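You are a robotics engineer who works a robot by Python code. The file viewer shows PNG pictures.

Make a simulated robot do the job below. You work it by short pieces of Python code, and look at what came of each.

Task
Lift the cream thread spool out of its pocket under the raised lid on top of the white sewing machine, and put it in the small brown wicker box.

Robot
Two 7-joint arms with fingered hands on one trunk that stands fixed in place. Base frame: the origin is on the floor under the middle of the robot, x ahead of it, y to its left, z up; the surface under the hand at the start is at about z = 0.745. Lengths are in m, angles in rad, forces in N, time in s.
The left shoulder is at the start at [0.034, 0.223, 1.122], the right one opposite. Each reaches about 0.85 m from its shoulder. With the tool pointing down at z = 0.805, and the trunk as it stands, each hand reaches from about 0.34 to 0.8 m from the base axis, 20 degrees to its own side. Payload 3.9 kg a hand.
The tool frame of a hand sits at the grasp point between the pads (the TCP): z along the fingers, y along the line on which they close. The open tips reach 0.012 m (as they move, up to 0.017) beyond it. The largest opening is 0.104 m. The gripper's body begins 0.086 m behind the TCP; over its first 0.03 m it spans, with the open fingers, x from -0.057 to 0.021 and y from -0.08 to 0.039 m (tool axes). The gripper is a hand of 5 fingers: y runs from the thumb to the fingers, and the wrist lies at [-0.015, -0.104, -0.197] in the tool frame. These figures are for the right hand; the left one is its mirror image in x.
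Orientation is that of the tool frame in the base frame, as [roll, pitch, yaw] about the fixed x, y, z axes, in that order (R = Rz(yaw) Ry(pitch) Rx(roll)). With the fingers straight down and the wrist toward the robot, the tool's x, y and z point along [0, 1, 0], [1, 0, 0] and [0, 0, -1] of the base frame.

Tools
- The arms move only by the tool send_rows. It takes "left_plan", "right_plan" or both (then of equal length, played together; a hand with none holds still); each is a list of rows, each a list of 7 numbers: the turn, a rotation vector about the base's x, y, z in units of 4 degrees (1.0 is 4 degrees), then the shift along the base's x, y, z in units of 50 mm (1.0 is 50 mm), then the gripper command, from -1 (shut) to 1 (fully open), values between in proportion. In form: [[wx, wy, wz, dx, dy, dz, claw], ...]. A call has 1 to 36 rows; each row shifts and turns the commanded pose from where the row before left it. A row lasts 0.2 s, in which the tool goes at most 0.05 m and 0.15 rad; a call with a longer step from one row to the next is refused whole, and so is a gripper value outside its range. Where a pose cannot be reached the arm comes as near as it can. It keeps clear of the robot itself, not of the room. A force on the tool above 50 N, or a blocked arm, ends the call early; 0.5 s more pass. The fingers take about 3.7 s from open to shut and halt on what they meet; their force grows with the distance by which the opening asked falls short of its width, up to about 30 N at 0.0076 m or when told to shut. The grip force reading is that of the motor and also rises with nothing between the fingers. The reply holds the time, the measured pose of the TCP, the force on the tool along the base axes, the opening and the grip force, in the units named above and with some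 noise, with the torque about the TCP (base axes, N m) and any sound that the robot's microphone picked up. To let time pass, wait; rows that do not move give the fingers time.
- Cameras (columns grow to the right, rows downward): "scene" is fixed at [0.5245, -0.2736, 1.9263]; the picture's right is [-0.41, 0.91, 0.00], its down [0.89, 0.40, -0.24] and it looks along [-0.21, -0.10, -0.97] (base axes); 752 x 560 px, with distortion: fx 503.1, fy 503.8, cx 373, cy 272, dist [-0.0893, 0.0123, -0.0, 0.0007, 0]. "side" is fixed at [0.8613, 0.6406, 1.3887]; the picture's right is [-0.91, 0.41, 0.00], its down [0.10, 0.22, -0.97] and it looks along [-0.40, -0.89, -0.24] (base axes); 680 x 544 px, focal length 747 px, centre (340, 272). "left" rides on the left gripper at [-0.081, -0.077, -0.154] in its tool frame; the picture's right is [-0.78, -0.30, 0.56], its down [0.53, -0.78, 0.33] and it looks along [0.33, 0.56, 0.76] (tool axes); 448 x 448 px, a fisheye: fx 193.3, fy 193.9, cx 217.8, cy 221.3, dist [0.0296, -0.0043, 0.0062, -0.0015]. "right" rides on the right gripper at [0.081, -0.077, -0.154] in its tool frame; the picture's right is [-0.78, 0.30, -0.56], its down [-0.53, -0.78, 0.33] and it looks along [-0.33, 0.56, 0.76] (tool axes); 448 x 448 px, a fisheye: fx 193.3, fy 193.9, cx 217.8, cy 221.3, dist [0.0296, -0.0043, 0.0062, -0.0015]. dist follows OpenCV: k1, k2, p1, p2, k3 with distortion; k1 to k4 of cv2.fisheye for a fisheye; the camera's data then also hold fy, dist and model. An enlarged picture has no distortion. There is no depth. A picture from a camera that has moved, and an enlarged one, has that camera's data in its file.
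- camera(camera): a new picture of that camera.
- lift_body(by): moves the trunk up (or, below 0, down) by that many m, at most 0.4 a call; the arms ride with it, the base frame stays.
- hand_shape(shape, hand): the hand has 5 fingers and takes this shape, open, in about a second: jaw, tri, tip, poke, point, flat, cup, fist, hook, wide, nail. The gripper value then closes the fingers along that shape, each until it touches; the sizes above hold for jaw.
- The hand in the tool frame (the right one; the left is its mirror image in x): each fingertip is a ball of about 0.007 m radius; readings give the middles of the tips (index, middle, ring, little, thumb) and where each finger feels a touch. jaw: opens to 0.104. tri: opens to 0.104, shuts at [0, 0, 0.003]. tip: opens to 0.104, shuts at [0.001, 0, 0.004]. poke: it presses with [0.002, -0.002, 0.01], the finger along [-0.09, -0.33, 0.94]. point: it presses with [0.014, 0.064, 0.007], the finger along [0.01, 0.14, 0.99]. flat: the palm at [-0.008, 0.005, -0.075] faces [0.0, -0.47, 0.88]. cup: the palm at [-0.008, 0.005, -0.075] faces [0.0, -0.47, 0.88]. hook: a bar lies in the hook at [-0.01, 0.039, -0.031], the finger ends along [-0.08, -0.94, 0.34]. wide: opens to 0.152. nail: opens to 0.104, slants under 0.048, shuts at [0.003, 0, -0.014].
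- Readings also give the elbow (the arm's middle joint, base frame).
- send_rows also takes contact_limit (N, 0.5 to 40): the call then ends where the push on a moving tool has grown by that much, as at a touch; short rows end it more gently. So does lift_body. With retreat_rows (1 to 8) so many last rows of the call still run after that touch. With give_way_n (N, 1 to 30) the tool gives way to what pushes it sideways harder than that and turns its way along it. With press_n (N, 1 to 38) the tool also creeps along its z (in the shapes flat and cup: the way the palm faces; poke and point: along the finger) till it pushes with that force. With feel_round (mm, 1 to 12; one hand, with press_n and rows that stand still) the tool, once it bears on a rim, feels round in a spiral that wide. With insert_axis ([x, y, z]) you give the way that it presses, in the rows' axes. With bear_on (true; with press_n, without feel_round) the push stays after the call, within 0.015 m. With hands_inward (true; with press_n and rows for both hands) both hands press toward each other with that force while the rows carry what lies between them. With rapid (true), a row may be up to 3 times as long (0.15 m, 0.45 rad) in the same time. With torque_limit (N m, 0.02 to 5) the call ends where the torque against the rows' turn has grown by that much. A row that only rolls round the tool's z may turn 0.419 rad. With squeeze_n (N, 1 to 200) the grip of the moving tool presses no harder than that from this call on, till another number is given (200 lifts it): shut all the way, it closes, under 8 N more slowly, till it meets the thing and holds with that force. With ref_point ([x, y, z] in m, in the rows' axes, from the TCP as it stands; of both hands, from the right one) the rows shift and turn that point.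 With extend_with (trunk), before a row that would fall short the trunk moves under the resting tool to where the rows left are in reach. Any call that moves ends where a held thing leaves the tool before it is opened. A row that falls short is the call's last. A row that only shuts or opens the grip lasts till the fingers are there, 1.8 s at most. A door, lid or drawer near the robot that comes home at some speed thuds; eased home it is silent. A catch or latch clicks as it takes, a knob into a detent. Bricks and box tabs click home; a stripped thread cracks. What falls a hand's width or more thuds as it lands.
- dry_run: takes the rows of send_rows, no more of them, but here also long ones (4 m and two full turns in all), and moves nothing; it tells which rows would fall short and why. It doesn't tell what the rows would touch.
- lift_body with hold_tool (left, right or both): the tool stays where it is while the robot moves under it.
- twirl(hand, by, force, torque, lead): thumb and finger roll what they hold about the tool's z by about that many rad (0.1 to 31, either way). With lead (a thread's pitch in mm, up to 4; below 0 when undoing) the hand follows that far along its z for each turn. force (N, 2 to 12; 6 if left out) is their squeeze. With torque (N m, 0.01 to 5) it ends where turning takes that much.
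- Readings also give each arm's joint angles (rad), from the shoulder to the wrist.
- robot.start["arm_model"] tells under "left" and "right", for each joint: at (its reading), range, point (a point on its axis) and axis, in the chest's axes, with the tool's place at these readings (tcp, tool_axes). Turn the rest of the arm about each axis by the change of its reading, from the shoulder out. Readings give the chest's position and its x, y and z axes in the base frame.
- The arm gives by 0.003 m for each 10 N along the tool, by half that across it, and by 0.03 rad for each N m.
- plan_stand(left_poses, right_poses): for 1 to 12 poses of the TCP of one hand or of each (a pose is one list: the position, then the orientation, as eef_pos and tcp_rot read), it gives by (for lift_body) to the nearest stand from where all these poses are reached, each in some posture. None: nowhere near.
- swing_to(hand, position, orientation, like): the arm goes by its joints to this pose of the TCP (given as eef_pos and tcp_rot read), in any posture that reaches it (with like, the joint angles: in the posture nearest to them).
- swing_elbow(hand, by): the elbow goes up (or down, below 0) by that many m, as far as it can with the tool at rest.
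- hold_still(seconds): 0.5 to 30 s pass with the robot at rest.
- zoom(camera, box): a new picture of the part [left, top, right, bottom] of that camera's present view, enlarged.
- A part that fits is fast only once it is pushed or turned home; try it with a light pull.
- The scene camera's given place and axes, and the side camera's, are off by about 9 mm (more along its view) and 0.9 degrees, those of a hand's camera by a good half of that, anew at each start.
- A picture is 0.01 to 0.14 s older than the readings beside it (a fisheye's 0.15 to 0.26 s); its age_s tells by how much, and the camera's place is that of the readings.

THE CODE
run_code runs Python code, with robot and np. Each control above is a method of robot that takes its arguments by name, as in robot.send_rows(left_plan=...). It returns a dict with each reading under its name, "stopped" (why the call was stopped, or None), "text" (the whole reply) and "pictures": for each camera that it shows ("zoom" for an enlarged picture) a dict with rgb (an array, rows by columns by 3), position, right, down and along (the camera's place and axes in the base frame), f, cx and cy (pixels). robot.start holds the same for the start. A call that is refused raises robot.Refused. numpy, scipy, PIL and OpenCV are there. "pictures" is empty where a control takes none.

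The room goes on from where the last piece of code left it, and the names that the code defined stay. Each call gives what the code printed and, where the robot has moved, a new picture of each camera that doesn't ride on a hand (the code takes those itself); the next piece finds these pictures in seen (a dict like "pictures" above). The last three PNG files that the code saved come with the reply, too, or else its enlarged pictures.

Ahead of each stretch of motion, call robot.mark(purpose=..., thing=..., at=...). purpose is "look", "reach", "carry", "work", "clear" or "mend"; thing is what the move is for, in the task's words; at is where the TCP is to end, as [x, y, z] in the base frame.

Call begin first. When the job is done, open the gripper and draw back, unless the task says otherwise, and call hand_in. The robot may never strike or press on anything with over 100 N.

Request:
begin()

```text
The code runs in /workdir/runs/start0.
time: 0.0
left_eef_pos: [0.2986, -0.0392, 1.2595]
left_tcp_rot: [-3.141, 0.0, 1.569]
left_contact_force: [-0.3, -0.3, -0.6]
left_torque: [-0.01, -0.06, 0.03]
left_width: 0.1035
left_grasp_force: 0.0
left_shape: jaw
left_fingertips: [[-0.0064, 0.0584, 0.0028], [0.0107, 0.0595, 0.0049], [0.0282, 0.0594, 0.0002], [0.0441, 0.0571, -0.0196], [0.0009, -0.0587, 0.0021]]
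left_joint angles: [2.41, 0.15, -1.147, 1.707, 1.754, -1.986, 1.621]
left_elbow: [0.2651, 0.2547, 1.3535]
right_eef_pos: [0.1516, -0.5824, 1.1948]
right_tcp_rot: [3.139, 0.001, 1.572]
right_contact_force: [-0.4, 1.0, -0.1]
right_torque: [0.01, 0.0, -0.02]
right_width: 0.1036
right_grasp_force: 0.1
right_shape: jaw
right_fingertips: [[0.006, 0.0584, 0.0034], [-0.011, 0.0587, 0.0034], [-0.0283, 0.0592, 0.0], [-0.0435, 0.0576, -0.0188], [0.0004, -0.059, 0.002]]
right_joint angles: [1.375, 2.241, -0.602, 1.634, 2.101, -1.681, -0.309]
right_elbow: [-0.1518, -0.4882, 1.1953]
trunk travel left (down, up): [-0.24, 0.152]
chest position: [-0.0063, -0.0028, 1.1256]
chest axes: [[0.9966, 0.0, -0.0824], [0.0002, 1.0, 0.0024], [0.0824, -0.0024, 0.9966]]
at 0 s; pictures: scene, side
```

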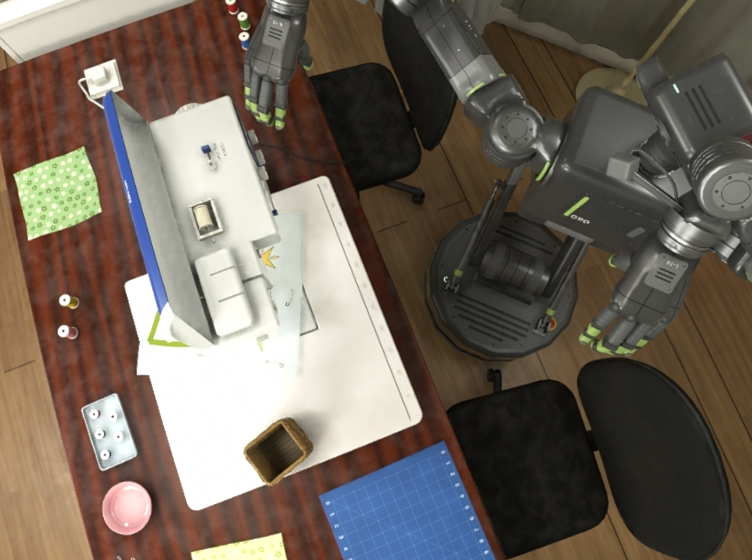

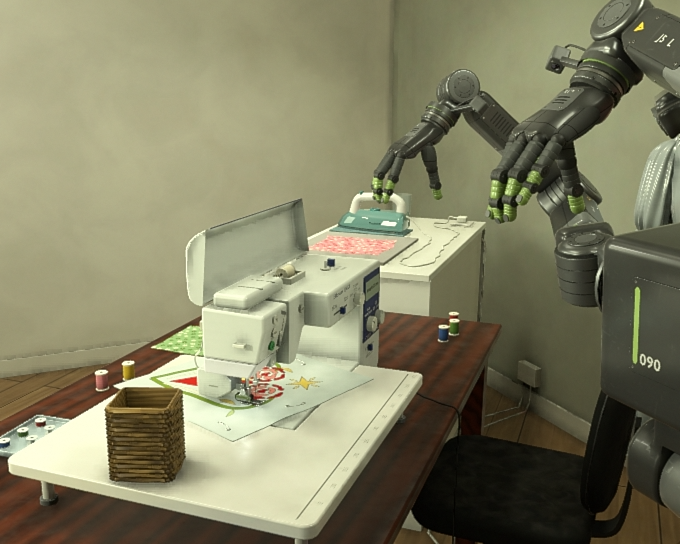

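```python
from PIL import Image
print(robot.start.keys())
for k,v in robot.start['pictures'].items():
    print(k,{a:b for a,b in v.items() if a!='rgb'})
z1=robot.zoom(camera='scene',box=[160,170,260,270])
z2=robot.zoom(camera='side',box=[235,220,345,330])
z3=robot.zoom(camera='scene',box=[80,70,340,370])
print(z1['text'])
for z in (z1,z2,z3): print({a:b for a,b in z['pictures']['zoom'].items() if a!='rgb'}, z['pictures']['zoom']['rgb'].shape)
print(robot.start['arm_model'])
```

```text
dict_keys(['stopped', 'text', 'time', 'left_eef_pos', 'left_tcp_rot', 'left_contact_force', 'left_torque', 'left_width', 'left_grasp_force', 'left_shape', 'left_fingertips', 'left_joint angles', 'left_elbow', 'right_eef_pos', 'right_tcp_rot', 'right_contact_force', 'right_torque', 'right_width', 'right_grasp_force', 'right_shape', 'right_fingertips', 'right_joint angles', 'right_elbow', 'trunk travel left (down, up)', 'chest position', 'chest axes', 'pictures', 'arm_model'])
scene {'position': array([ 0.5245, -0.2736,  1.9263]), 'right': array([-0.4075,  0.9132,  0.    ]), 'down': array([ 0.8876,  0.3961, -0.2351]), 'along': array([-0.2147, -0.0958, -0.972 ]), 'f': 503.1, 'cx': 373.0, 'cy': 272.0, 'fy': 503.8, 'dist': array([-0.0893,  0.0123, -0.    ,  0.0007,  0.    ]), 'model': 'radial', 'age_s': 0.065}
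right {'position': array([ 0.0744, -0.5011,  1.3493]), 'right': array([ 0.2945, -0.7754,  0.5585]), 'down': array([-0.7765, -0.5348, -0.3331]), 'along': array([ 0.557 , -0.3357, -0.7597]), 'f': 193.3, 'cx': 217.8, 'cy': 221.3, 'fy': 193.9, 'dist': array([ 0.0296, -0.0043,  0.0062, -0.0015]), 'model': 'fisheye', 'age_s': 0.231}
left {'position': array([ 0.2203, -0.1212,  1.4119]), 'right': array([-0.295 , -0.7758, -0.5577]), 'down': array([-0.7763,  0.5349, -0.3335]), 'along': array([ 0.557 ,  0.3346, -0.7602]), 'f': 193.3, 'cx': 217.8, 'cy': 221.3, 'fy': 193.9, 'dist': array([ 0.0296, -0.0043,  0.0062, -0.0015]), 'model': 'fisheye', 'age_s': 0.23}
side {'position': array([0.8613, 0.6406, 1.3887]), 'right': array([-0.9119,  0.4104,  0.    ]), 'down': array([ 0.0984,  0.2186, -0.9708]), 'along': array([-0.3985, -0.8853, -0.2397]), 'f': 747.3, 'cx': 340.0, 'cy': 272.0, 'age_s': 0.115}
5.50 times; it has an f, cx and cy of its own
{'position': array([ 0.5245, -0.2736,  1.9263]), 'right': array([-0.4075,  0.9132,  0.    ]), 'down': array([ 0.8876,  0.3961, -0.2351]), 'along': array([-0.2147, -0.0958, -0.972 ]), 'f': 2768.1, 'cx': 1286.9, 'cy': 571.9, 'age_s': 0.065} (561, 752, 3)
{'position': array([0.8613, 0.6406, 1.3887]), 'right': array([-0.9119,  0.4104,  0.    ]), 'down': array([ 0.0984,  0.2186, -0.9708]), 'along': array([-0.3985, -0.8853, -0.2397]), 'f': 3695.8, 'cx': 587.3, 'cy': 257.2, 'age_s': 0.115} (544, 680, 3)
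{'position': array([ 0.5245, -0.2736,  1.9263]), 'right': array([-0.4075,  0.9132,  0.    ]), 'down': array([ 0.8876,  0.3961, -0.2351]), 'along': array([-0.2147, -0.0958, -0.972 ]), 'f': 901.7, 'cx': 681.0, 'cy': 379.0, 'age_s': 0.065} (561, 752, 3)
{'left': {'at': [2.41082, 0.15027, -1.14633, 1.70711, 1.75353, -1.98706, 1.62141], 'range': [[-1.15192, 2.96706], [-0.40143, 2.56563], [-2.56563, 2.56563], [0.03491, 2.51327], [-2.86234, 2.86234], [-2.00713, 2.00713], [-3.00197, 3.00197]], 'point': [[0.0413, 0.1562, 0.0003], [0.0413, 0.2257, 0.0001], [0.1063, 0.2406, 0.0724], [0.2535, 0.2573, 0.2486], [0.2367, 0.1696, 0.2908], [0.1743, -0.018, 0.3474], [0.2109, -0.0182, 0.3064]], 'axis': [[-0.0002, -1.0, 0.0024], [-0.7439, 0.0017, 0.6683], [-0.6608, -0.1513, -0.7352], [0.719, -0.4087, -0.5621], [0.3032, 0.9122, -0.2754], [-0.7457, 0.0472, -0.6647], [-0.6653, 0.0034, 0.7466]], 'slides': [False, False, False, False, False, False, False], 'tcp': [0.2946, -0.0339, 0.1595], 'tool_axes': [[-0.0003, 1.0, -0.0047], [0.9966, 0.0006, 0.082], [0.082, -0.0047, -0.9966]]}, 'right': {'at': [1.37602, 2.24135, -0.60196, 1.63415, 2.1012, -1.68145, -0.3091], 'range': [[-1.15192, 2.96706], [-0.40143, 2.56563], [-2.56563, 2.56563], [0.03491, 2.51327], [-2.86234, 2.86234], [-2.00713, 2.00713], [-3.00197, 3.00197]], 'point': [[0.0412, -0.1509, 0.001], [0.0412, -0.2204, 0.0012], [-0.0187, -0.2974, 0.0133], [-0.1466, -0.4839, 0.0559], [-0.0968, -0.529, 0.1283], [0.0334, -0.5907, 0.2751], [0.07, -0.5909, 0.234]], 'axis': [[-0.0002, -1.0, 0.0024], [-0.1947, -0.0023, -0.9809], [-0.6097, -0.783, 0.1228], [-0.523, 0.514, 0.6799], [0.633, -0.3, 0.7137], [-0.2277, -0.9532, -0.1987], [0.6655, -0.0033, -0.7464]], 'slides': [False, False, False, False, False, False, False], 'tcp': [0.1537, -0.5765, 0.087], 'tool_axes':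 [[0.0007, 1.0, -0.0039], [0.9966, -0.0004, 0.0823], [0.0823, -0.0039, -0.9966]]}}
at 0 s; pictures: 002_zoom.png, 003_zoom.png, 004_zoom.png
```

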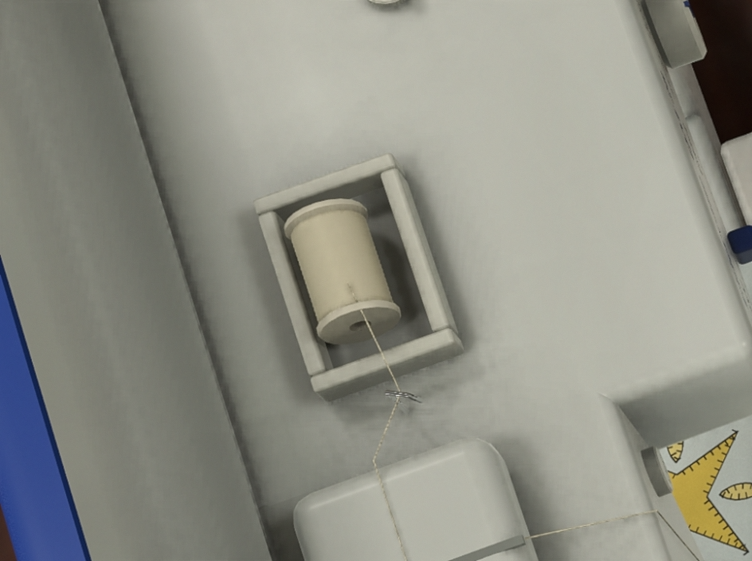

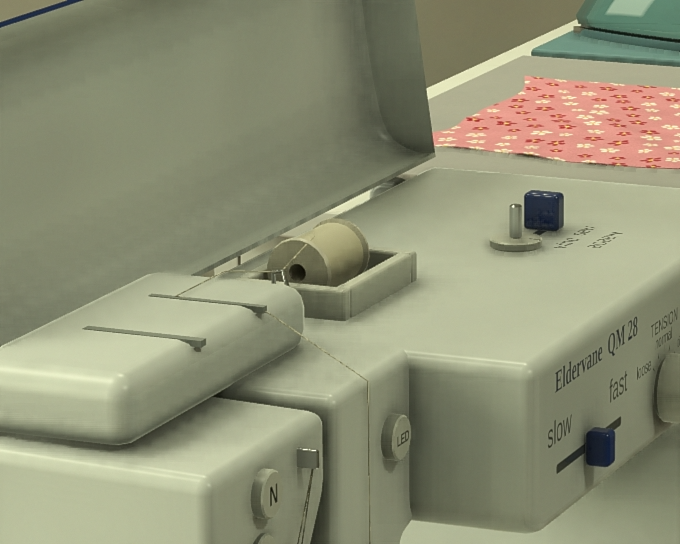

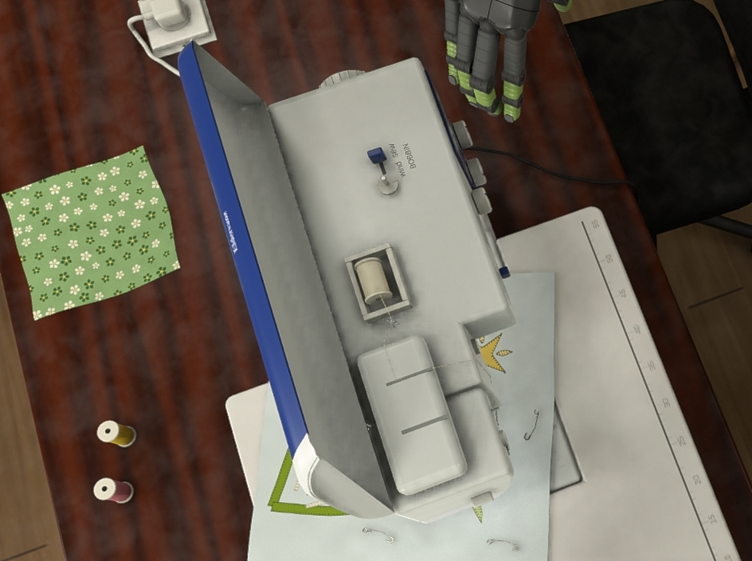

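```python
import cv2
from scipy.spatial.transform import Rotation as Rot
def ray(p,u,v):
    fx=p['f']; fy=p.get('fy',fx)
    K=np.array([[fx,0,p['cx']],[0,fy,p['cy']],[0,0,1.]])
    pt=np.array([[[u,v]]],float)
    if p.get('model')=='fisheye': x,y=cv2.fisheye.undistortPoints(pt,K,np.array(p['dist'],float))[0,0]
    elif p.get('model')=='radial': x,y=cv2.undistortPoints(pt,K,np.array(p['dist'],float))[0,0]
    else: x,y=(u-p['cx'])/fx,(v-p['cy'])/fy
    d=np.array(p['along'])+x*np.array(p['right'])+y*np.array(p['down'])
    return np.array(p['position']),d/np.linalg.norm(d)
def tri(*obs):
    A=np.zeros((3,3));b=np.zeros(3);rs=[ray(*o) for o in obs]
    for o,d in rs:
        M=np.eye(3)-np.outer(d,d);A+=M;b+=M@o
    X=np.linalg.solve(A,b)
    return X,[np.linalg.norm(np.cross(X-o,d)) for o,d in rs]
def onz(p,u,v,z):
    o,d=ray(p,u,v); return o+d*(z-o[2])/d[2]
def proj(p,X):
    X=np.atleast_2d(X)-np.array(p['position'])
    c=np.stack([X@np.array(p['right']),X@np.array(p['down']),X@np.array(p['along'])],1)
    fx=p['f']; fy=p.get('fy',fx)
    K=np.array([[fx,0,p['cx']],[0,fy,p['cy']],[0,0,1.]])
    if p.get('model')=='fisheye': return cv2.fisheye.projectPoints(c[None],np.zeros(3),np.zeros(3),K,np.array(p['dist'],float))[0][0]
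    d=np.array(p['dist'],float) if p.get('model')=='radial' else np.zeros(5)
    return cv2.projectPoints(c,np.zeros(3),np.zeros(3),K,d)[0][:,0]
np.set_printoptions(precision=4,suppress=True)
Z1=z1['pictures']['zoom'];Z2=z2['pictures']['zoom'];Z3=z3['pictures']['zoom']
for n,a,b in [('pocket near-robot, +y top corner',(460,338),(350,291)),('pocket near-robot,-y top',(393,155),(416,253)),('spool hole',(360,325),(297,271))]:
    print(n,tri((Z1,*a),(Z2,*b)))
for n,a,b in [('blue top',(376,153),(544,193)),('pin top',(385,176),(515,205)),('machine corner',(510,322),(530,367)),('machine inner corner',(461,323),(405,352))]:
    print(n,tri((Z3,*a),(Z2,*b)))
S=robot.start['pictures']
zb=robot.zoom(camera='scene',box=[225,400,335,500])['pictures']['zoom']
zb2=robot.zoom(camera='side',box=[80,370,210,495])['pictures']['zoom']
Image.fromarray(np.hstack([S['left']['rgb'],S['right']['rgb']])).resize((1792,896)).save('h.png')
Image.fromarray(zb['rgb']).save('b1.png');Image.fromarray(zb2['rgb']).save('b2.png')
```

```text
pocket near-robot, +y top corner (array([ 0.373, -0.652,  1.035]), [np.float64(0.006095413434437483), np.float64(0.006095413434437376)])
pocket near-robot,-y top (array([ 0.3241, -0.7051,  1.0334]), [np.float64(0.006606400656507445), np.float64(0.006606400656507381)])
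spool hole (array([ 0.3829, -0.6844,  1.0365]), [np.float64(0.006067069898891668), np.float64(0.006067069898891791)])
blue top (array([ 0.2403, -0.7663,  1.038 ]), [np.float64(0.007336548478538376), np.float64(0.007336548478538511)])
pin top (array([ 0.2618, -0.7441,  1.0395]), [np.float64(0.008616641828760048), np.float64(0.008616641828760254)])
machine corner (array([ 0.3451, -0.5507,  1.0272]), [np.float64(0.0025868927868755863), np.float64(0.002586892786875512)])
machine inner corner (array([ 0.3703, -0.5995,  1.0236]), [np.float64(0.006846300673383813), np.float64(0.00684630067338377)])
at 0 s; pictures: h.png, b1.png, b2.png
```

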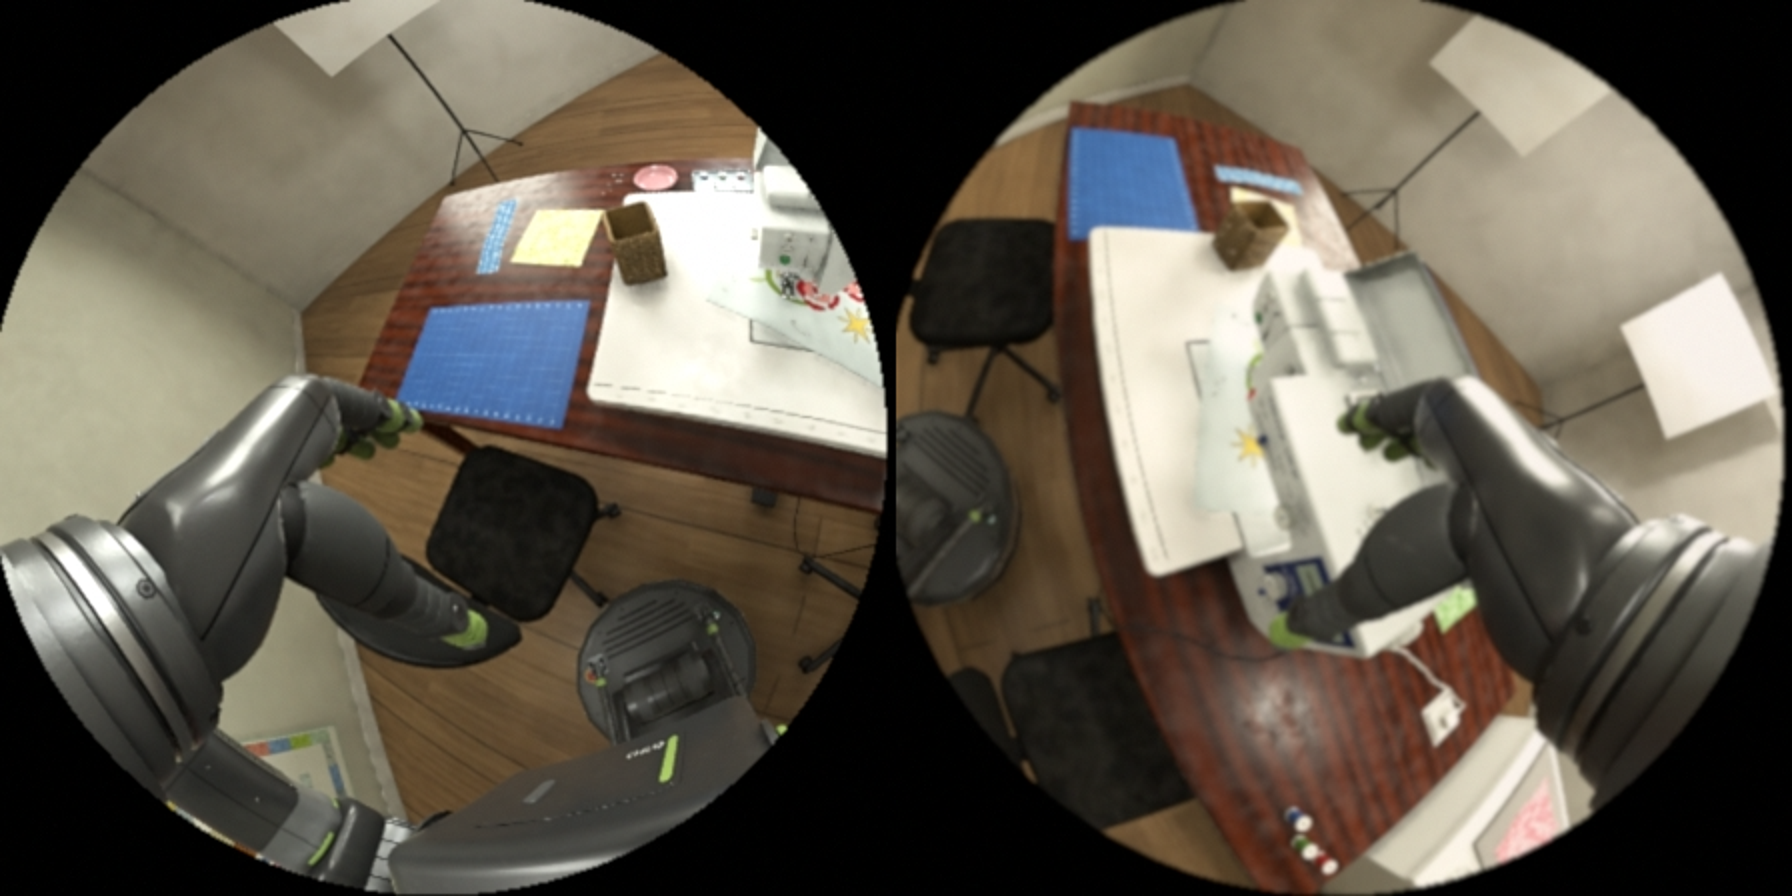

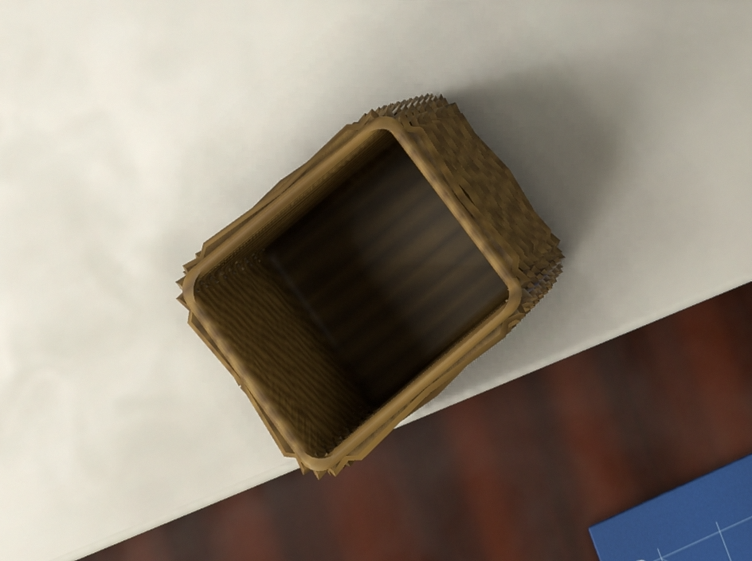

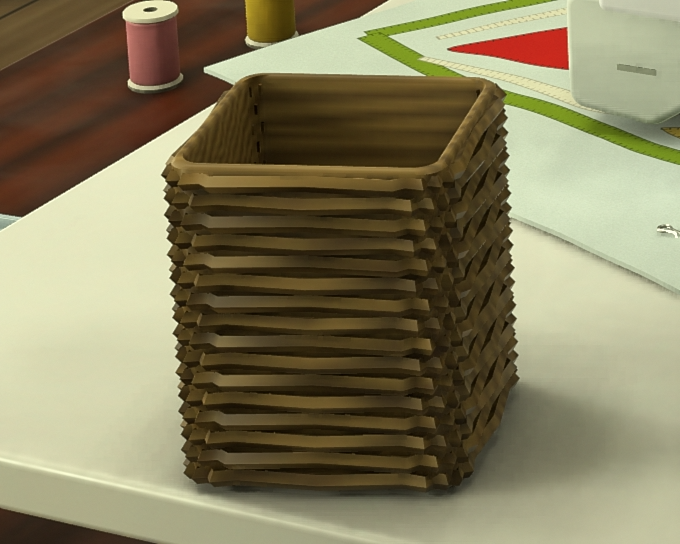

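```python
from PIL import ImageDraw
def Rm(rpy): return Rot.from_euler('xyz',rpy).as_matrix()
def tips(r,h): return np.array(r[h+'_eef_pos'])+np.array(r[h+'_fingertips'])@Rm(r[h+'_tcp_rot']).T
def draw(p,pts,name,scale=1,r=3,col='red'):
    im=Image.fromarray(p['rgb']); 
    if scale!=1: im=im.resize((im.width*scale,im.height*scale),Image.BICUBIC)
    d=ImageDraw.Draw(im)
    if len(pts):
      for i,(u,v) in enumerate(proj(p,np.array(pts))):
        u=(u+.5)*scale-.5;v=(v+.5)*scale-.5
        d.ellipse([u-r,v-r,u+r,v+r],outline=col); d.text((u+4,v+2),str(i),fill=col)
    if name: im.save(name)
    return im
ims=[];HZ={}
for cam in ('scene','side'):
  for h in ('right','left'):
    T=tips(robot.start,h); uv=proj(S[cam],T); c=(uv.min(0)+uv.max(0))/2
    z=robot.zoom(camera=cam,box=[int(c[0]-60),int(max(0,c[1]-55)),int(c[0]+60),int(c[1]+55)])['pictures']['zoom']
    HZ[cam,h]=z; print(cam,h,proj(z,T))
    ims.append(np.array(draw(z,T,None)))
Image.fromarray(np.hstack(ims[:2])).save('a.png');Image.fromarray(np.hstack(ims[2:])).save('b.png')
```

```text
scene right [[386.5413 433.9743]
 [340.2563 415.8406]
 [290.8846 392.5783]
 [238.9538 340.9455]
 [524.4627 141.6858]]
scene left [[260.2078 436.3127]
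 [316.6323 467.1489]
 [387.3788 492.7213]
 [484.4184 504.8703]
 [421.8023  58.2554]]
side right [[241.1961 312.1282]
 [219.3044 306.2985]
 [197.1929 291.6686]
 [183.4677 237.8322]
 [501.6341 289.7215]]
side left [[129.9523 298.8186]
 [171.0998 319.4449]
 [221.1368 310.0165]
 [281.1239 228.4929]
 [555.8181 268.4186]]
at 0 s; pictures: a.png, b.png
```

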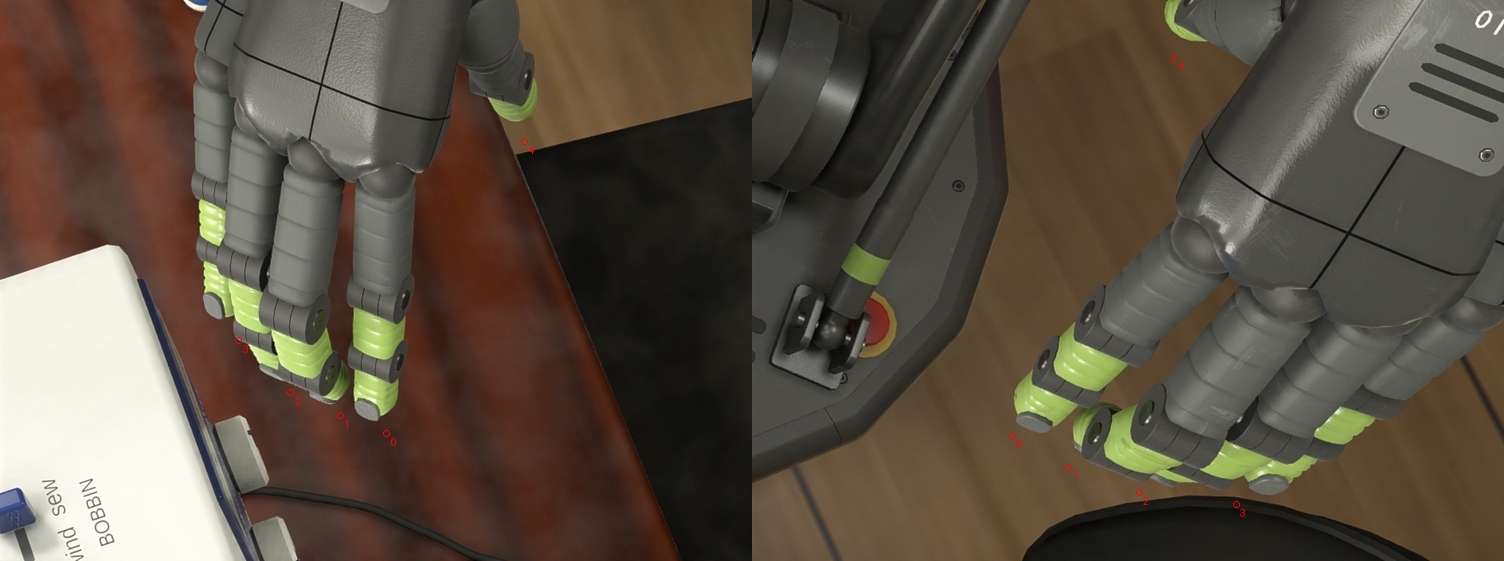

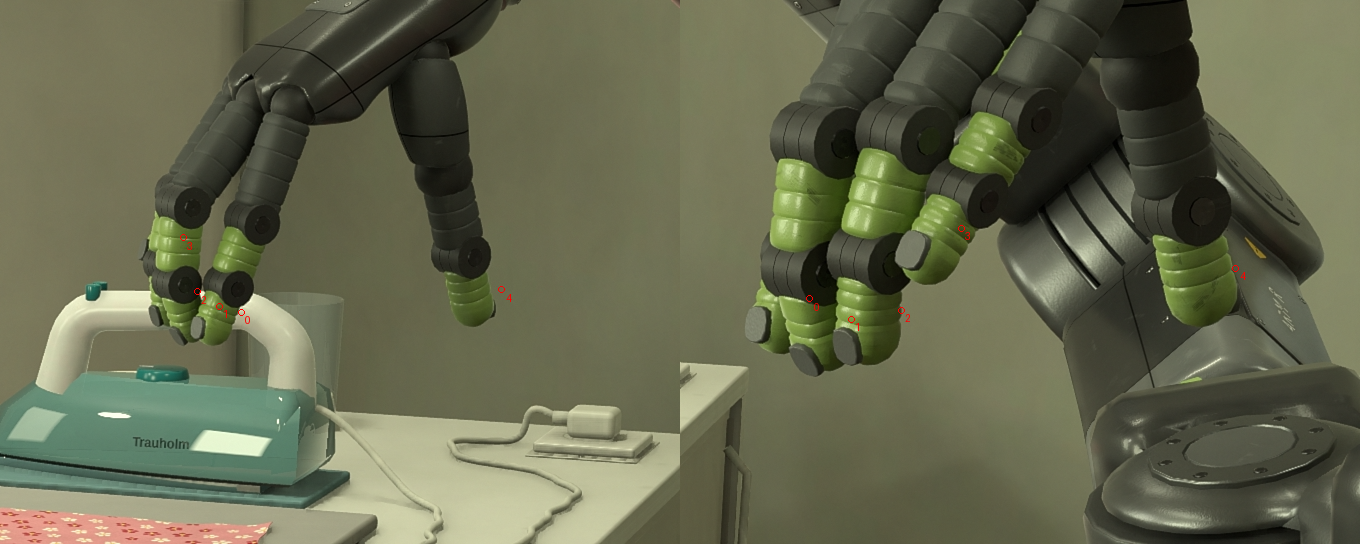

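```python
from scipy.optimize import least_squares
TR=tips(robot.start,'right');TL=tips(robot.start,'left')
known=[('scene',HZ['scene','right'],TR[0],(372,400)),('scene',HZ['scene','right'],TR[4],(514,103)),('scene',HZ['scene','right'],TR[3],(220,301)),
('scene',HZ['scene','left'],TL[0],(285,405)),('scene',HZ['scene','left'],TL[4],(437,19)),('scene',HZ['scene','left'],TL[3],(518,470)),
('side',HZ['side','right'],TR[0],(213,328)),('side',HZ['side','right'],TR[1],(187,326)),('side',HZ['side','right'],TR[4],(474,307)),
('side',HZ['side','left'],TL[0],(93,327)),('side',HZ['side','left'],TL[1],(136,348)),('side',HZ['side','left'],TL[2],(188,338)),('side',HZ['side','left'],TL[3],(248,259)),('side',HZ['side','left'],TL[4],(523,294))]
shared={'pk_a':[('scene',Z1,(458,333)),('side',Z2,(350,291))],'pk_b':[('scene',Z1,(392,154)),('side',Z2,(416,253))],
'hole':[('scene',Z1,(360,325)),('side',Z2,(297,271))],'blue':[('scene',Z3,(376,153)),('side',Z2,(544,193))],
'bx1':[('scene',zb,(386,122)),('side',zb2,(494,82))],'bx2':[('scene',zb,(516,296)),('side',zb2,(437,170))],'bx3':[('scene',zb,(318,465)),('side',zb2,(176,165))],'bx4':[('scene',zb,(188,290)),('side',zb2,(248,76))]}
def corr(p,x):
    q=dict(p);R=Rot.from_rotvec(x[:3]).as_matrix()
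    for k in('right','down','along'): q[k]=R@np.array(p[k])
    q['position']=np.array(p['position'])+x[3:6]; return q
def res(x):
    C={'scene':x[:6],'side':x[6:12]};r=[]
    for c in C.values(): r+=list(c[:3]/0.01)+list(c[3:]/0.007)
    for c,p,X,uv in known:
        o,d=ray(corr(p,C[c]),*uv); r+=list(np.cross(X-o,d)/0.0015)
    for n,ob in shared.items():
        oo=[(corr(p,C[c]),*uv) for c,p,uv in ob]; X,_=tri(*oo)
        for a in oo:
            o,d=ray(*a); r+=list(np.cross(X-o,d)/0.001)
    return np.array(r)
sol=least_squares(res,np.zeros(12));print(sol.x,sol.cost);CC={'scene':sol.x[:6],'side':sol.x[6:]}
print(sol.fun[12:12+42].reshape(-1,3)*1.5)
P={}
for n,ob in shared.items():
    P[n],e=tri(*[(corr(p,CC[c]),*uv) for c,p,uv in ob]);print(n,P[n],np.round(e,4))
zl=robot.zoom(camera='side',box=[170,180,400,400])['pictures']['zoom']
zs=robot.zoom(camera='side',box=[262,250,318,295])['pictures']['zoom']
zs2=robot.zoom(camera='scene',box=[180,192,232,246])['pictures']['zoom']
```

```text
[ 0.001   0.0014 -0.0055  0.006   0.001  -0.0152 -0.0018 -0.003  -0.008
 -0.0002  0.0008  0.0069] 7.959006578926051
[[-0.1141 -0.6923  0.343 ]
 [ 0.5765 -0.1843 -0.272 ]
 [-0.9458  0.3012  0.2833]
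 [ 0.7815  0.2919 -0.106 ]
 [-1.3299 -0.3789  0.4554]
 [ 1.1749  1.0779  0.1483]
 [-0.9169  0.5687 -0.4679]
 [ 0.2766 -0.3221  1.0666]
 [ 0.1762  0.0612 -1.0357]
 [ 0.0137 -0.1987  0.9329]
 [ 0.0651 -0.1475  0.4682]
 [-0.0717  0.0635 -0.0391]
 [ 0.2357 -0.1413 -0.2504]
 [ 0.2284 -0.0892 -0.5881]]
pk_a [ 0.3737 -0.6376  1.0461] [0.0003 0.0003]
pk_b [ 0.3265 -0.6876  1.045 ] [0.0001 0.0001]
hole [ 0.3844 -0.6673  1.0484] [0.0001 0.0001]
blue [ 0.2445 -0.7458  1.0495] [0.0002 0.0002]
bx1 [ 0.6447 -0.4052  0.9603] [0.0008 0.0008]
bx2 [ 0.6777 -0.3406  0.9603] [0.0005 0.0005]
bx3 [ 0.7525 -0.3779  0.9611] [0.0006 0.0006]
bx4 [ 0.7203 -0.442   0.962 ] [0. 0.]
at 0 s; pictures: 011_zoom.png, 012_zoom.png, 013_zoom.png
```

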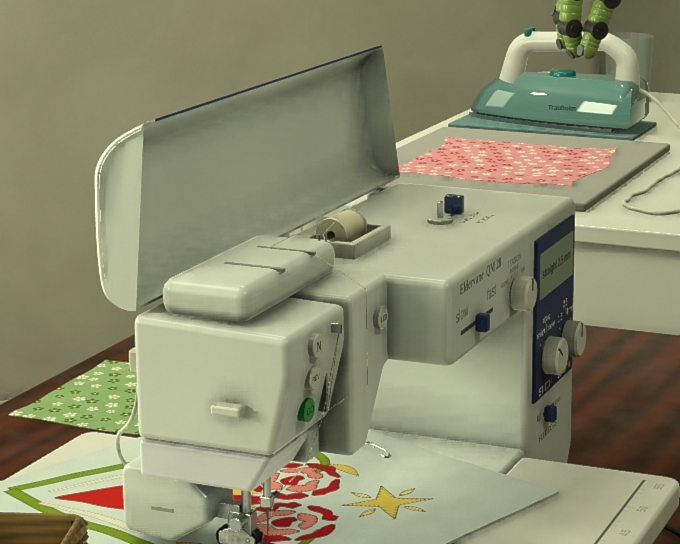

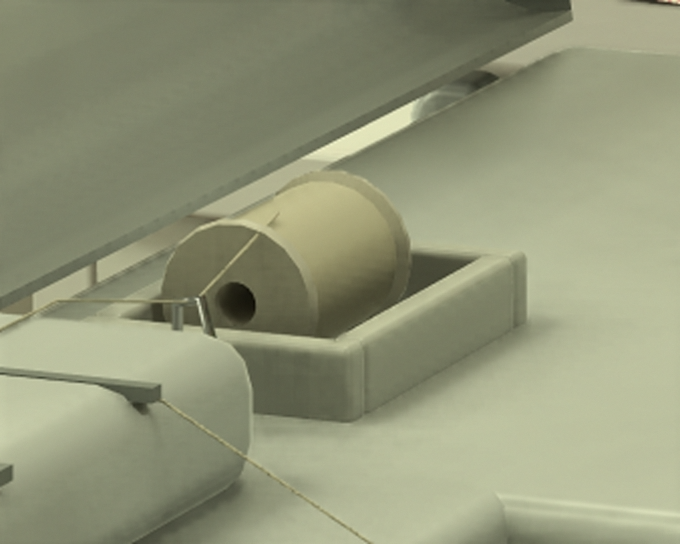

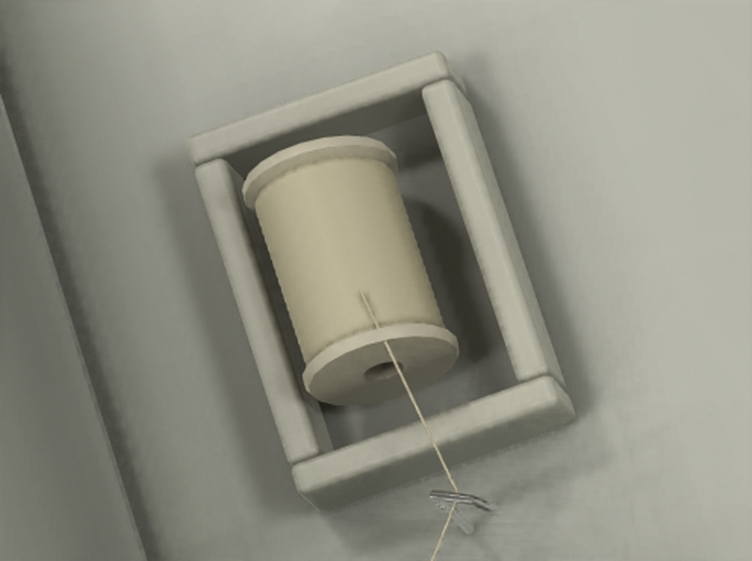

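```python
cs=lambda p:corr(p,CC['scene']); cd=lambda p:corr(p,CC['side'])
pk=[onz(cs(zs2),*uv,1.0455) for uv in [(188,140),(441,51),(567,393),(297,492)]]
for p in pk: print(p)
U=(pk[2]-pk[1])+(pk[3]-pk[0]);U/=np.linalg.norm(U)  # along spool axis, toward machine head
V=np.cross(U,[0,0,1])  # toward lid
O=np.mean(pk,0);O[2]=0
print('U',U,np.degrees(np.arctan2(U[1],U[0])),'V',V,'O',O)
loc=lambda X:np.array([(X-O)@U,(X-O)@V,X[2]])
W=lambda u,v,z:O+u*U+v*V+np.array([0,0,z])
for p in pk: print(loc(p))
def T2(n,a,b):
    X,e=tri((cs(a[0]),*a[1:]),(cd(b[0]),*b[1:]));print(n,X,loc(X),np.round(e[0],4));return X
hole=T2('hole',(zs2,383,370),(zs,236,302))
T2('thread start',(zs2,362,293),(zs,279,212))
T2('thread rim',(zs2,385,342),(zs,257,235))
T2('pk bottom',(zs2,576,419),(zs,356,421))
T2('lid top far',(Z3,193,41),(zl,382,46))
T2('lid bottom far',(Z3,268,106),(zl,399,177))
T2('lid top near',(Z3,307,434),(zl,152,122))
T2('lid bottom near',(Z3,392,513),(zl,137,310))
T2('guide',(zs2,457,497),(zs,190,301))
T2('pin',(Z3,382,169),(Z2,515,205))
T2('blue',(Z3,376,153),(Z2,544,193))
T2('cover slit end',(Z1,524,540),(Z2,265,308))
T2('cover slit start',(Z3,387,384),(Z2,150,296))
for uv in [(303,390),(458,345),(243,197),(397,155)]: print('flange',loc(onz(cs(zs2),*uv,hole[2])))
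for uv in [(295,505),(490,440),(400,465)]: print('cover',loc(onz(cs(Z1),*uv,1.05)))
for n in ('bx1','bx2','bx3','bx4'): print(loc(P[n]))
T2('box bottom',(zb,560,255),(zb2,455,488))
T2('box bottom',(zb,445,98),(zb2,517,385))
```

```text
[ 0.3596 -0.7212  1.0455]
[ 0.3263 -0.6878  1.0455]
[ 0.3746 -0.6368  1.0455]
[ 0.41   -0.6718  1.0455]
U [0.7006 0.7135 0.    ] 45.52393886546368 V [ 0.7135 -0.7006  0.    ] O [ 0.3676 -0.6794  0.    ]
[-0.0355  0.0236  1.0455]
[-0.035  -0.0236  1.0455]
[ 0.0353 -0.0249  1.0455]
[0.0351 0.0249 1.0455]
hole [ 0.3843 -0.6675  1.048 ] [0.0202 0.0035 1.048 ] 0.0001
thread start [ 0.3753 -0.6716  1.0608] [0.0109 0.0001 1.0608] 0.0002
thread rim [ 0.3816 -0.6644  1.0593] [ 0.0204 -0.0005  1.0593] 0.0
pk bottom [ 0.3761 -0.6374  1.0347] [ 0.0358 -0.0234  1.0347] 0.0003
lid top far [ 0.2466 -0.901   1.1559] [-0.243   0.0689  1.1559] 0.0003
lid bottom far [ 0.2381 -0.8849  1.0374] [-0.2374  0.0516  1.0374] 0.0001
lid top near [ 0.5343 -0.616   1.1576] [0.162  0.0745 1.1576] 0.0003
lid bottom near [ 0.5678 -0.5566  1.0401] [0.2279 0.0568 1.0401] 0.0013
guide [ 0.4012 -0.6411  1.0559] [ 0.0509 -0.0029  1.0559] 0.0002
pin [ 0.2606 -0.7326  1.0489] [-0.113  -0.0391  1.0489] 0.003
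blue [ 0.2445 -0.7458  1.0495] [-0.1337 -0.0413  1.0495] 0.0002
cover slit end [ 0.4286 -0.5807  1.059 ] [ 0.1132 -0.0256  1.059 ] 0.0
cover slit start [ 0.4606 -0.614   1.0592] [0.1118 0.0205 1.0592] 0.0005
flange [0.0185 0.0178 1.048 ]
flange [ 0.0206 -0.0101  1.048 ]
flange [-0.0202  0.0171  1.048 ]
flange [-0.0176 -0.0108  1.048 ]
cover [0.0717 0.0407 1.05  ]
cover [ 0.0742 -0.0243  1.05  ]
cover [0.0715 0.0053 1.05  ]
[0.3898 0.0056 0.9603]
[ 0.4589 -0.0161  0.9603]
[0.4848 0.0634 0.9611]
[0.4165 0.0853 0.962 ]
box bottom [ 0.6769 -0.3403  0.8471] [ 0.4586 -0.0169  0.8471] 0.0011
box bottom [ 0.6423 -0.4046  0.8459] [0.3885 0.0035 0.8459] 0.0001
at 0 s; pictures: none, as the robot has not moved
```

```python
SP=W(0.0003,0.0035,1.048);print(SP)
robot.mark(purpose='reach',thing='cream thread spool',at=[float(SP[0]),float(SP[1]),1.057])
r=robot.hand_shape(shape='tip',hand='right');print(r['text'])
ha=robot.zoom(camera='side',box=[360,95,480,215])['pictures']['zoom']
hb=robot.zoom(camera='scene',box=[215,15,345,145])['pictures']['zoom']
hc=robot.camera(camera='right')['pictures']['right']
r_tip=r
draw(cd(ha),tips(r,'right'),'a.png');draw(cs(hb),tips(r,'right'),'b.png');draw(hc,list(tips(r,'right'))+[SP]+pk,'c.png',2)
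```

```text
[ 0.3703 -0.6816  1.048 ]
time: 0.9
left_eef_pos: [0.2986, -0.0387, 1.2591]
left_tcp_rot: [3.141, -0.002, 1.569]
left_contact_force: [-0.4, -0.2, -0.4]
left_torque: [0.0, 0.0, 0.0]
left_width: 0.1035
left_grasp_force: 0.0
left_shape: jaw
left_fingertips: [[-0.0064, 0.0584, 0.0028], [0.0107, 0.0595, 0.0049], [0.0282, 0.0594, 0.0002], [0.0441, 0.0571, -0.0196], [0.0009, -0.0587, 0.0021]]
left_joint angles: [2.41, 0.152, -1.147, 1.709, 1.752, -1.988, 1.621]
left_elbow: [0.2651, 0.2547, 1.3535]
right_eef_pos: [0.1518, -0.5819, 1.1949]
right_tcp_rot: [3.139, 0.0, 1.572]
right_contact_force: [0.8, 0.7, 0.6]
right_torque: [0.02, -0.02, -0.02]
right_width: 0.1032
right_grasp_force: 0.0
right_shape: tip
right_fingertips: [[0.0013, 0.0575, 0.0039], [-0.0092, -0.0039, -0.0424], [-0.0248, -0.0081, -0.0492], [-0.0363, -0.0092, -0.0549], [0.0004, -0.059, 0.002]]
right_joint angles: [1.377, 2.241, -0.602, 1.635, 2.101, -1.681, -0.307]
right_elbow: [-0.1518, -0.4882, 1.1953]
trunk travel left (down, up): [-0.24, 0.152]
chest position: [-0.0065, -0.0028, 1.1256]
chest axes: [[0.9966, 0.0002, -0.0823], [0.0, 1.0, 0.0024], [0.0823, -0.0024, 0.9966]]
at 1 s; pictures: scene, side, a.png, b.png, c.png
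```

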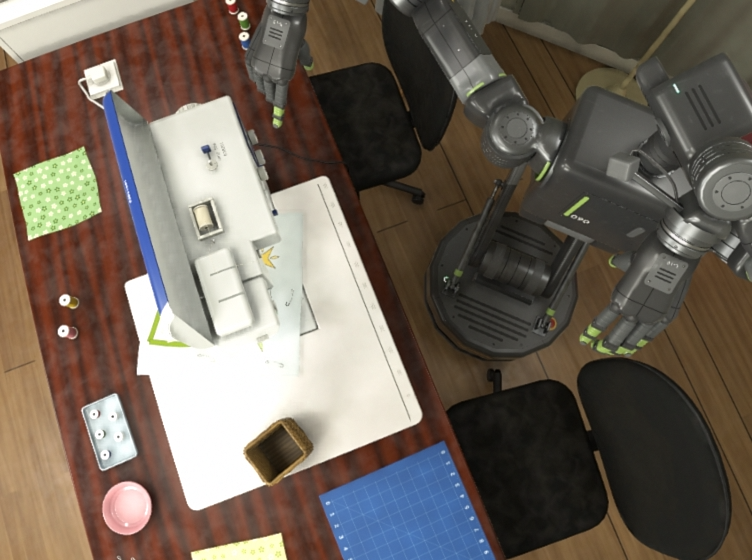

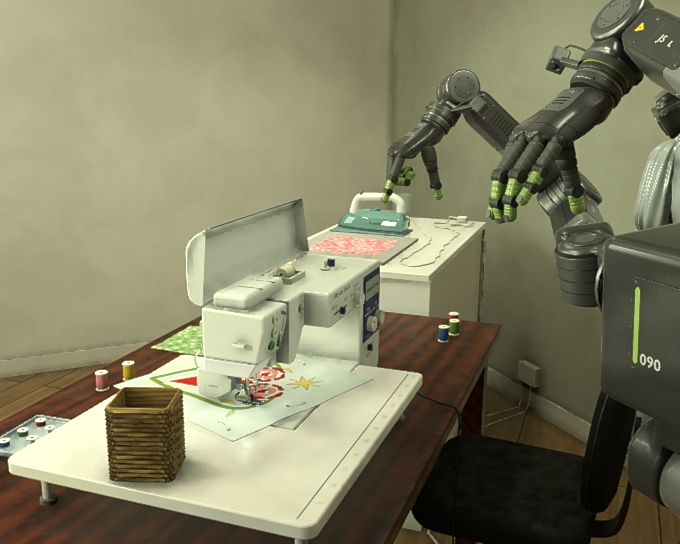

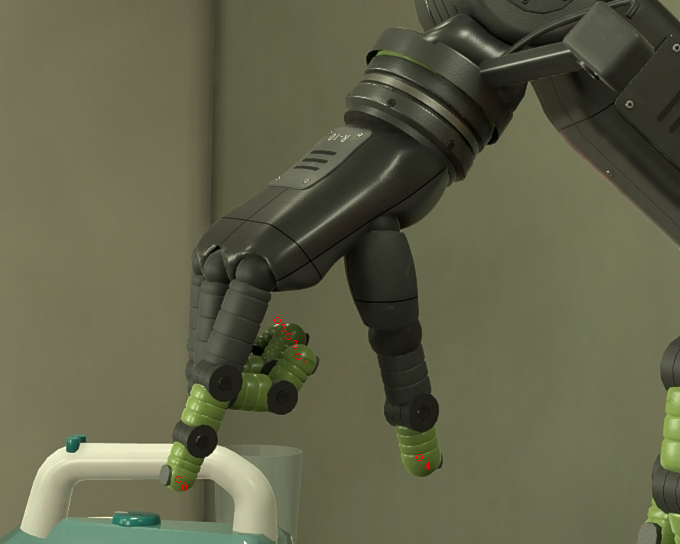

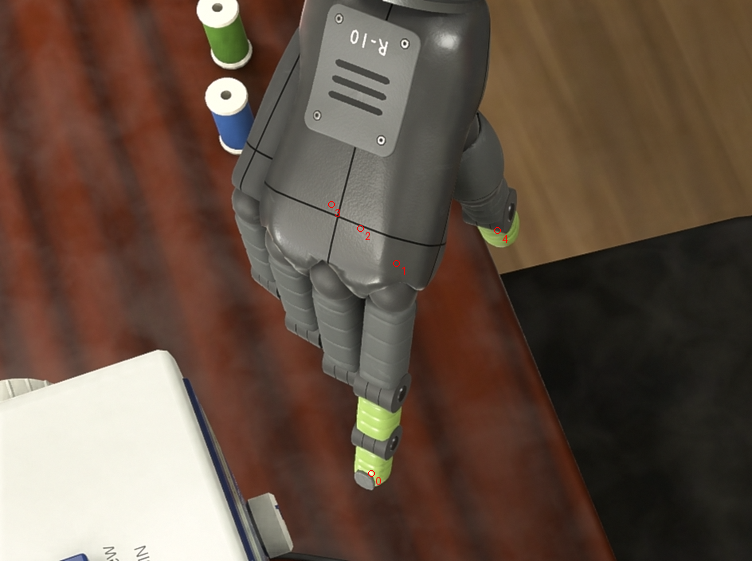

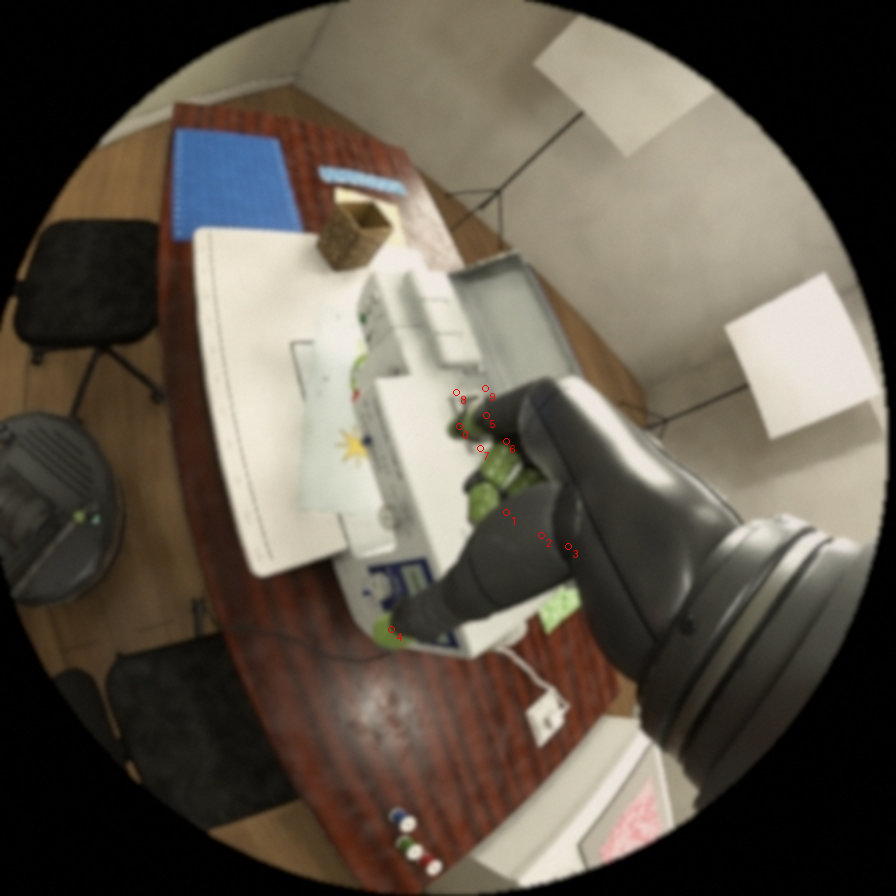

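```python
p0=np.array(r['right_eef_pos']);R0=Rm(r['right_tcp_rot'])
tl=lambda X:(X-p0)@R0
for n,a,b in [('iMCP',(392,290),(255,272)),('iPIP',(381,392),(215,381)),('iDIP',(376,441),(195,440)),('itip',(373,471),(182,475)),('mMCP',(340,280),(220,266)),('mPIP',(345,370),(212,388)),('rPIP',(305,325),(207,372)),('tIP',(492,205),(412,409)),('ttip',(500,230),(422,457))]:
    X,e=tri((cs(hb),*a),(cd(ha),*b));print(n,tl(X),round(e[0],4))
def onx(p,uv,x):
    o,d=ray(p,*uv);o=tl(o);d=d@R0;return o+d*(x-o[0])/d[0]
print('mDIP',onx(cd(ha),(276,396),-0.009),'tMCP',onx(cd(ha),(395,335),0.0),'tbase',onx(cd(ha),(378,250),0.0))
print('lPIP',tl(onz(cs(hb),271,280,p0[2]+0.048)))
def Rt(yaw_deg,tilt_x=0,tilt_y=0):
    # tool y heading yaw, z down, then tilts about the tool's axes
    return Rm([np.pi,0,np.pi/2+np.radians(yaw_deg)])@Rot.from_rotvec(np.radians([tilt_x,tilt_y,0])).as_matrix()
def row(pa,Ra,pb,Rb,g):
    return list(Rot.from_matrix(Rb@Ra.T).as_rotvec()/np.radians(4))+list((np.array(pb)-pa)/0.05)+[g]
BX=np.mean([P[n] for n in ('bx1','bx2','bx3','bx4')],0);print(BX)
for yaw,yb in ((-44.5,-26.5),(45.5,14)):
    wp=[(p0,R0),(SP+[0,0,0.12],Rt(yaw)),(SP+[0,0,0.009],Rt(yaw)),(SP+[0,0,0.08],Rt(yaw)),(BX+[0,0,0.15],Rt(yb)),(BX+[0,0,-0.04],Rt(yb))]
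    rows=[row(*a,*b,0) for a,b in zip(wp,wp[1:])]
    print(yaw,robot.dry_run(right_plan=rows)['text'])
```

```text
iMCP [ 0.0119  0.0287 -0.0805] 0.0005
iPIP [ 0.0067  0.0441 -0.0364] 0.0001
iDIP [ 0.0036  0.0515 -0.0123] 0.0003
itip [0.0022 0.0568 0.002 ] 0.0005
mMCP [-0.0062  0.034  -0.0819] 0.0012
mPIP [-0.0117  0.037  -0.0309] 0.0015
rPIP [-0.0321  0.0281 -0.035 ] 0.0014
tIP [ 0.0023 -0.0544 -0.0195] 0.001
ttip [ 0.0012 -0.0595  0.0016] 0.0001
mDIP [-0.009   0.0063 -0.0266] tMCP [ 0.     -0.0453 -0.0505] tbase [ 0.     -0.0359 -0.0861]
lPIP [-0.0461  0.0244 -0.0479]
[ 0.6988 -0.3914  0.9609]
-44.5 every row is in reach
right fingertips at the last pose, as now bent (base frame): [[0.752, -0.415, 0.919], [0.693, -0.397, 0.964], [0.682, -0.409, 0.972], [0.676, -0.419, 0.977], [0.647, -0.364, 0.921]]
45.5 right hand would fall short: row 1, 2, 3, 4, 5 (row 1: joint 6 at its end (1 is at the shoulder); short by 0.026 m and 0.087 rad; another posture of the arm reaches the last pose; with extend_with the robot looks for a place from which the rows are in reach)
right fingertips at the last pose, as now bent (base frame): [[0.756, -0.376, 0.919], [0.698, -0.4, 0.964], [0.698, -0.417, 0.972], [0.7, -0.427, 0.977], [0.643, -0.405, 0.921]]
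at 1 s; pictures: scene, side
```

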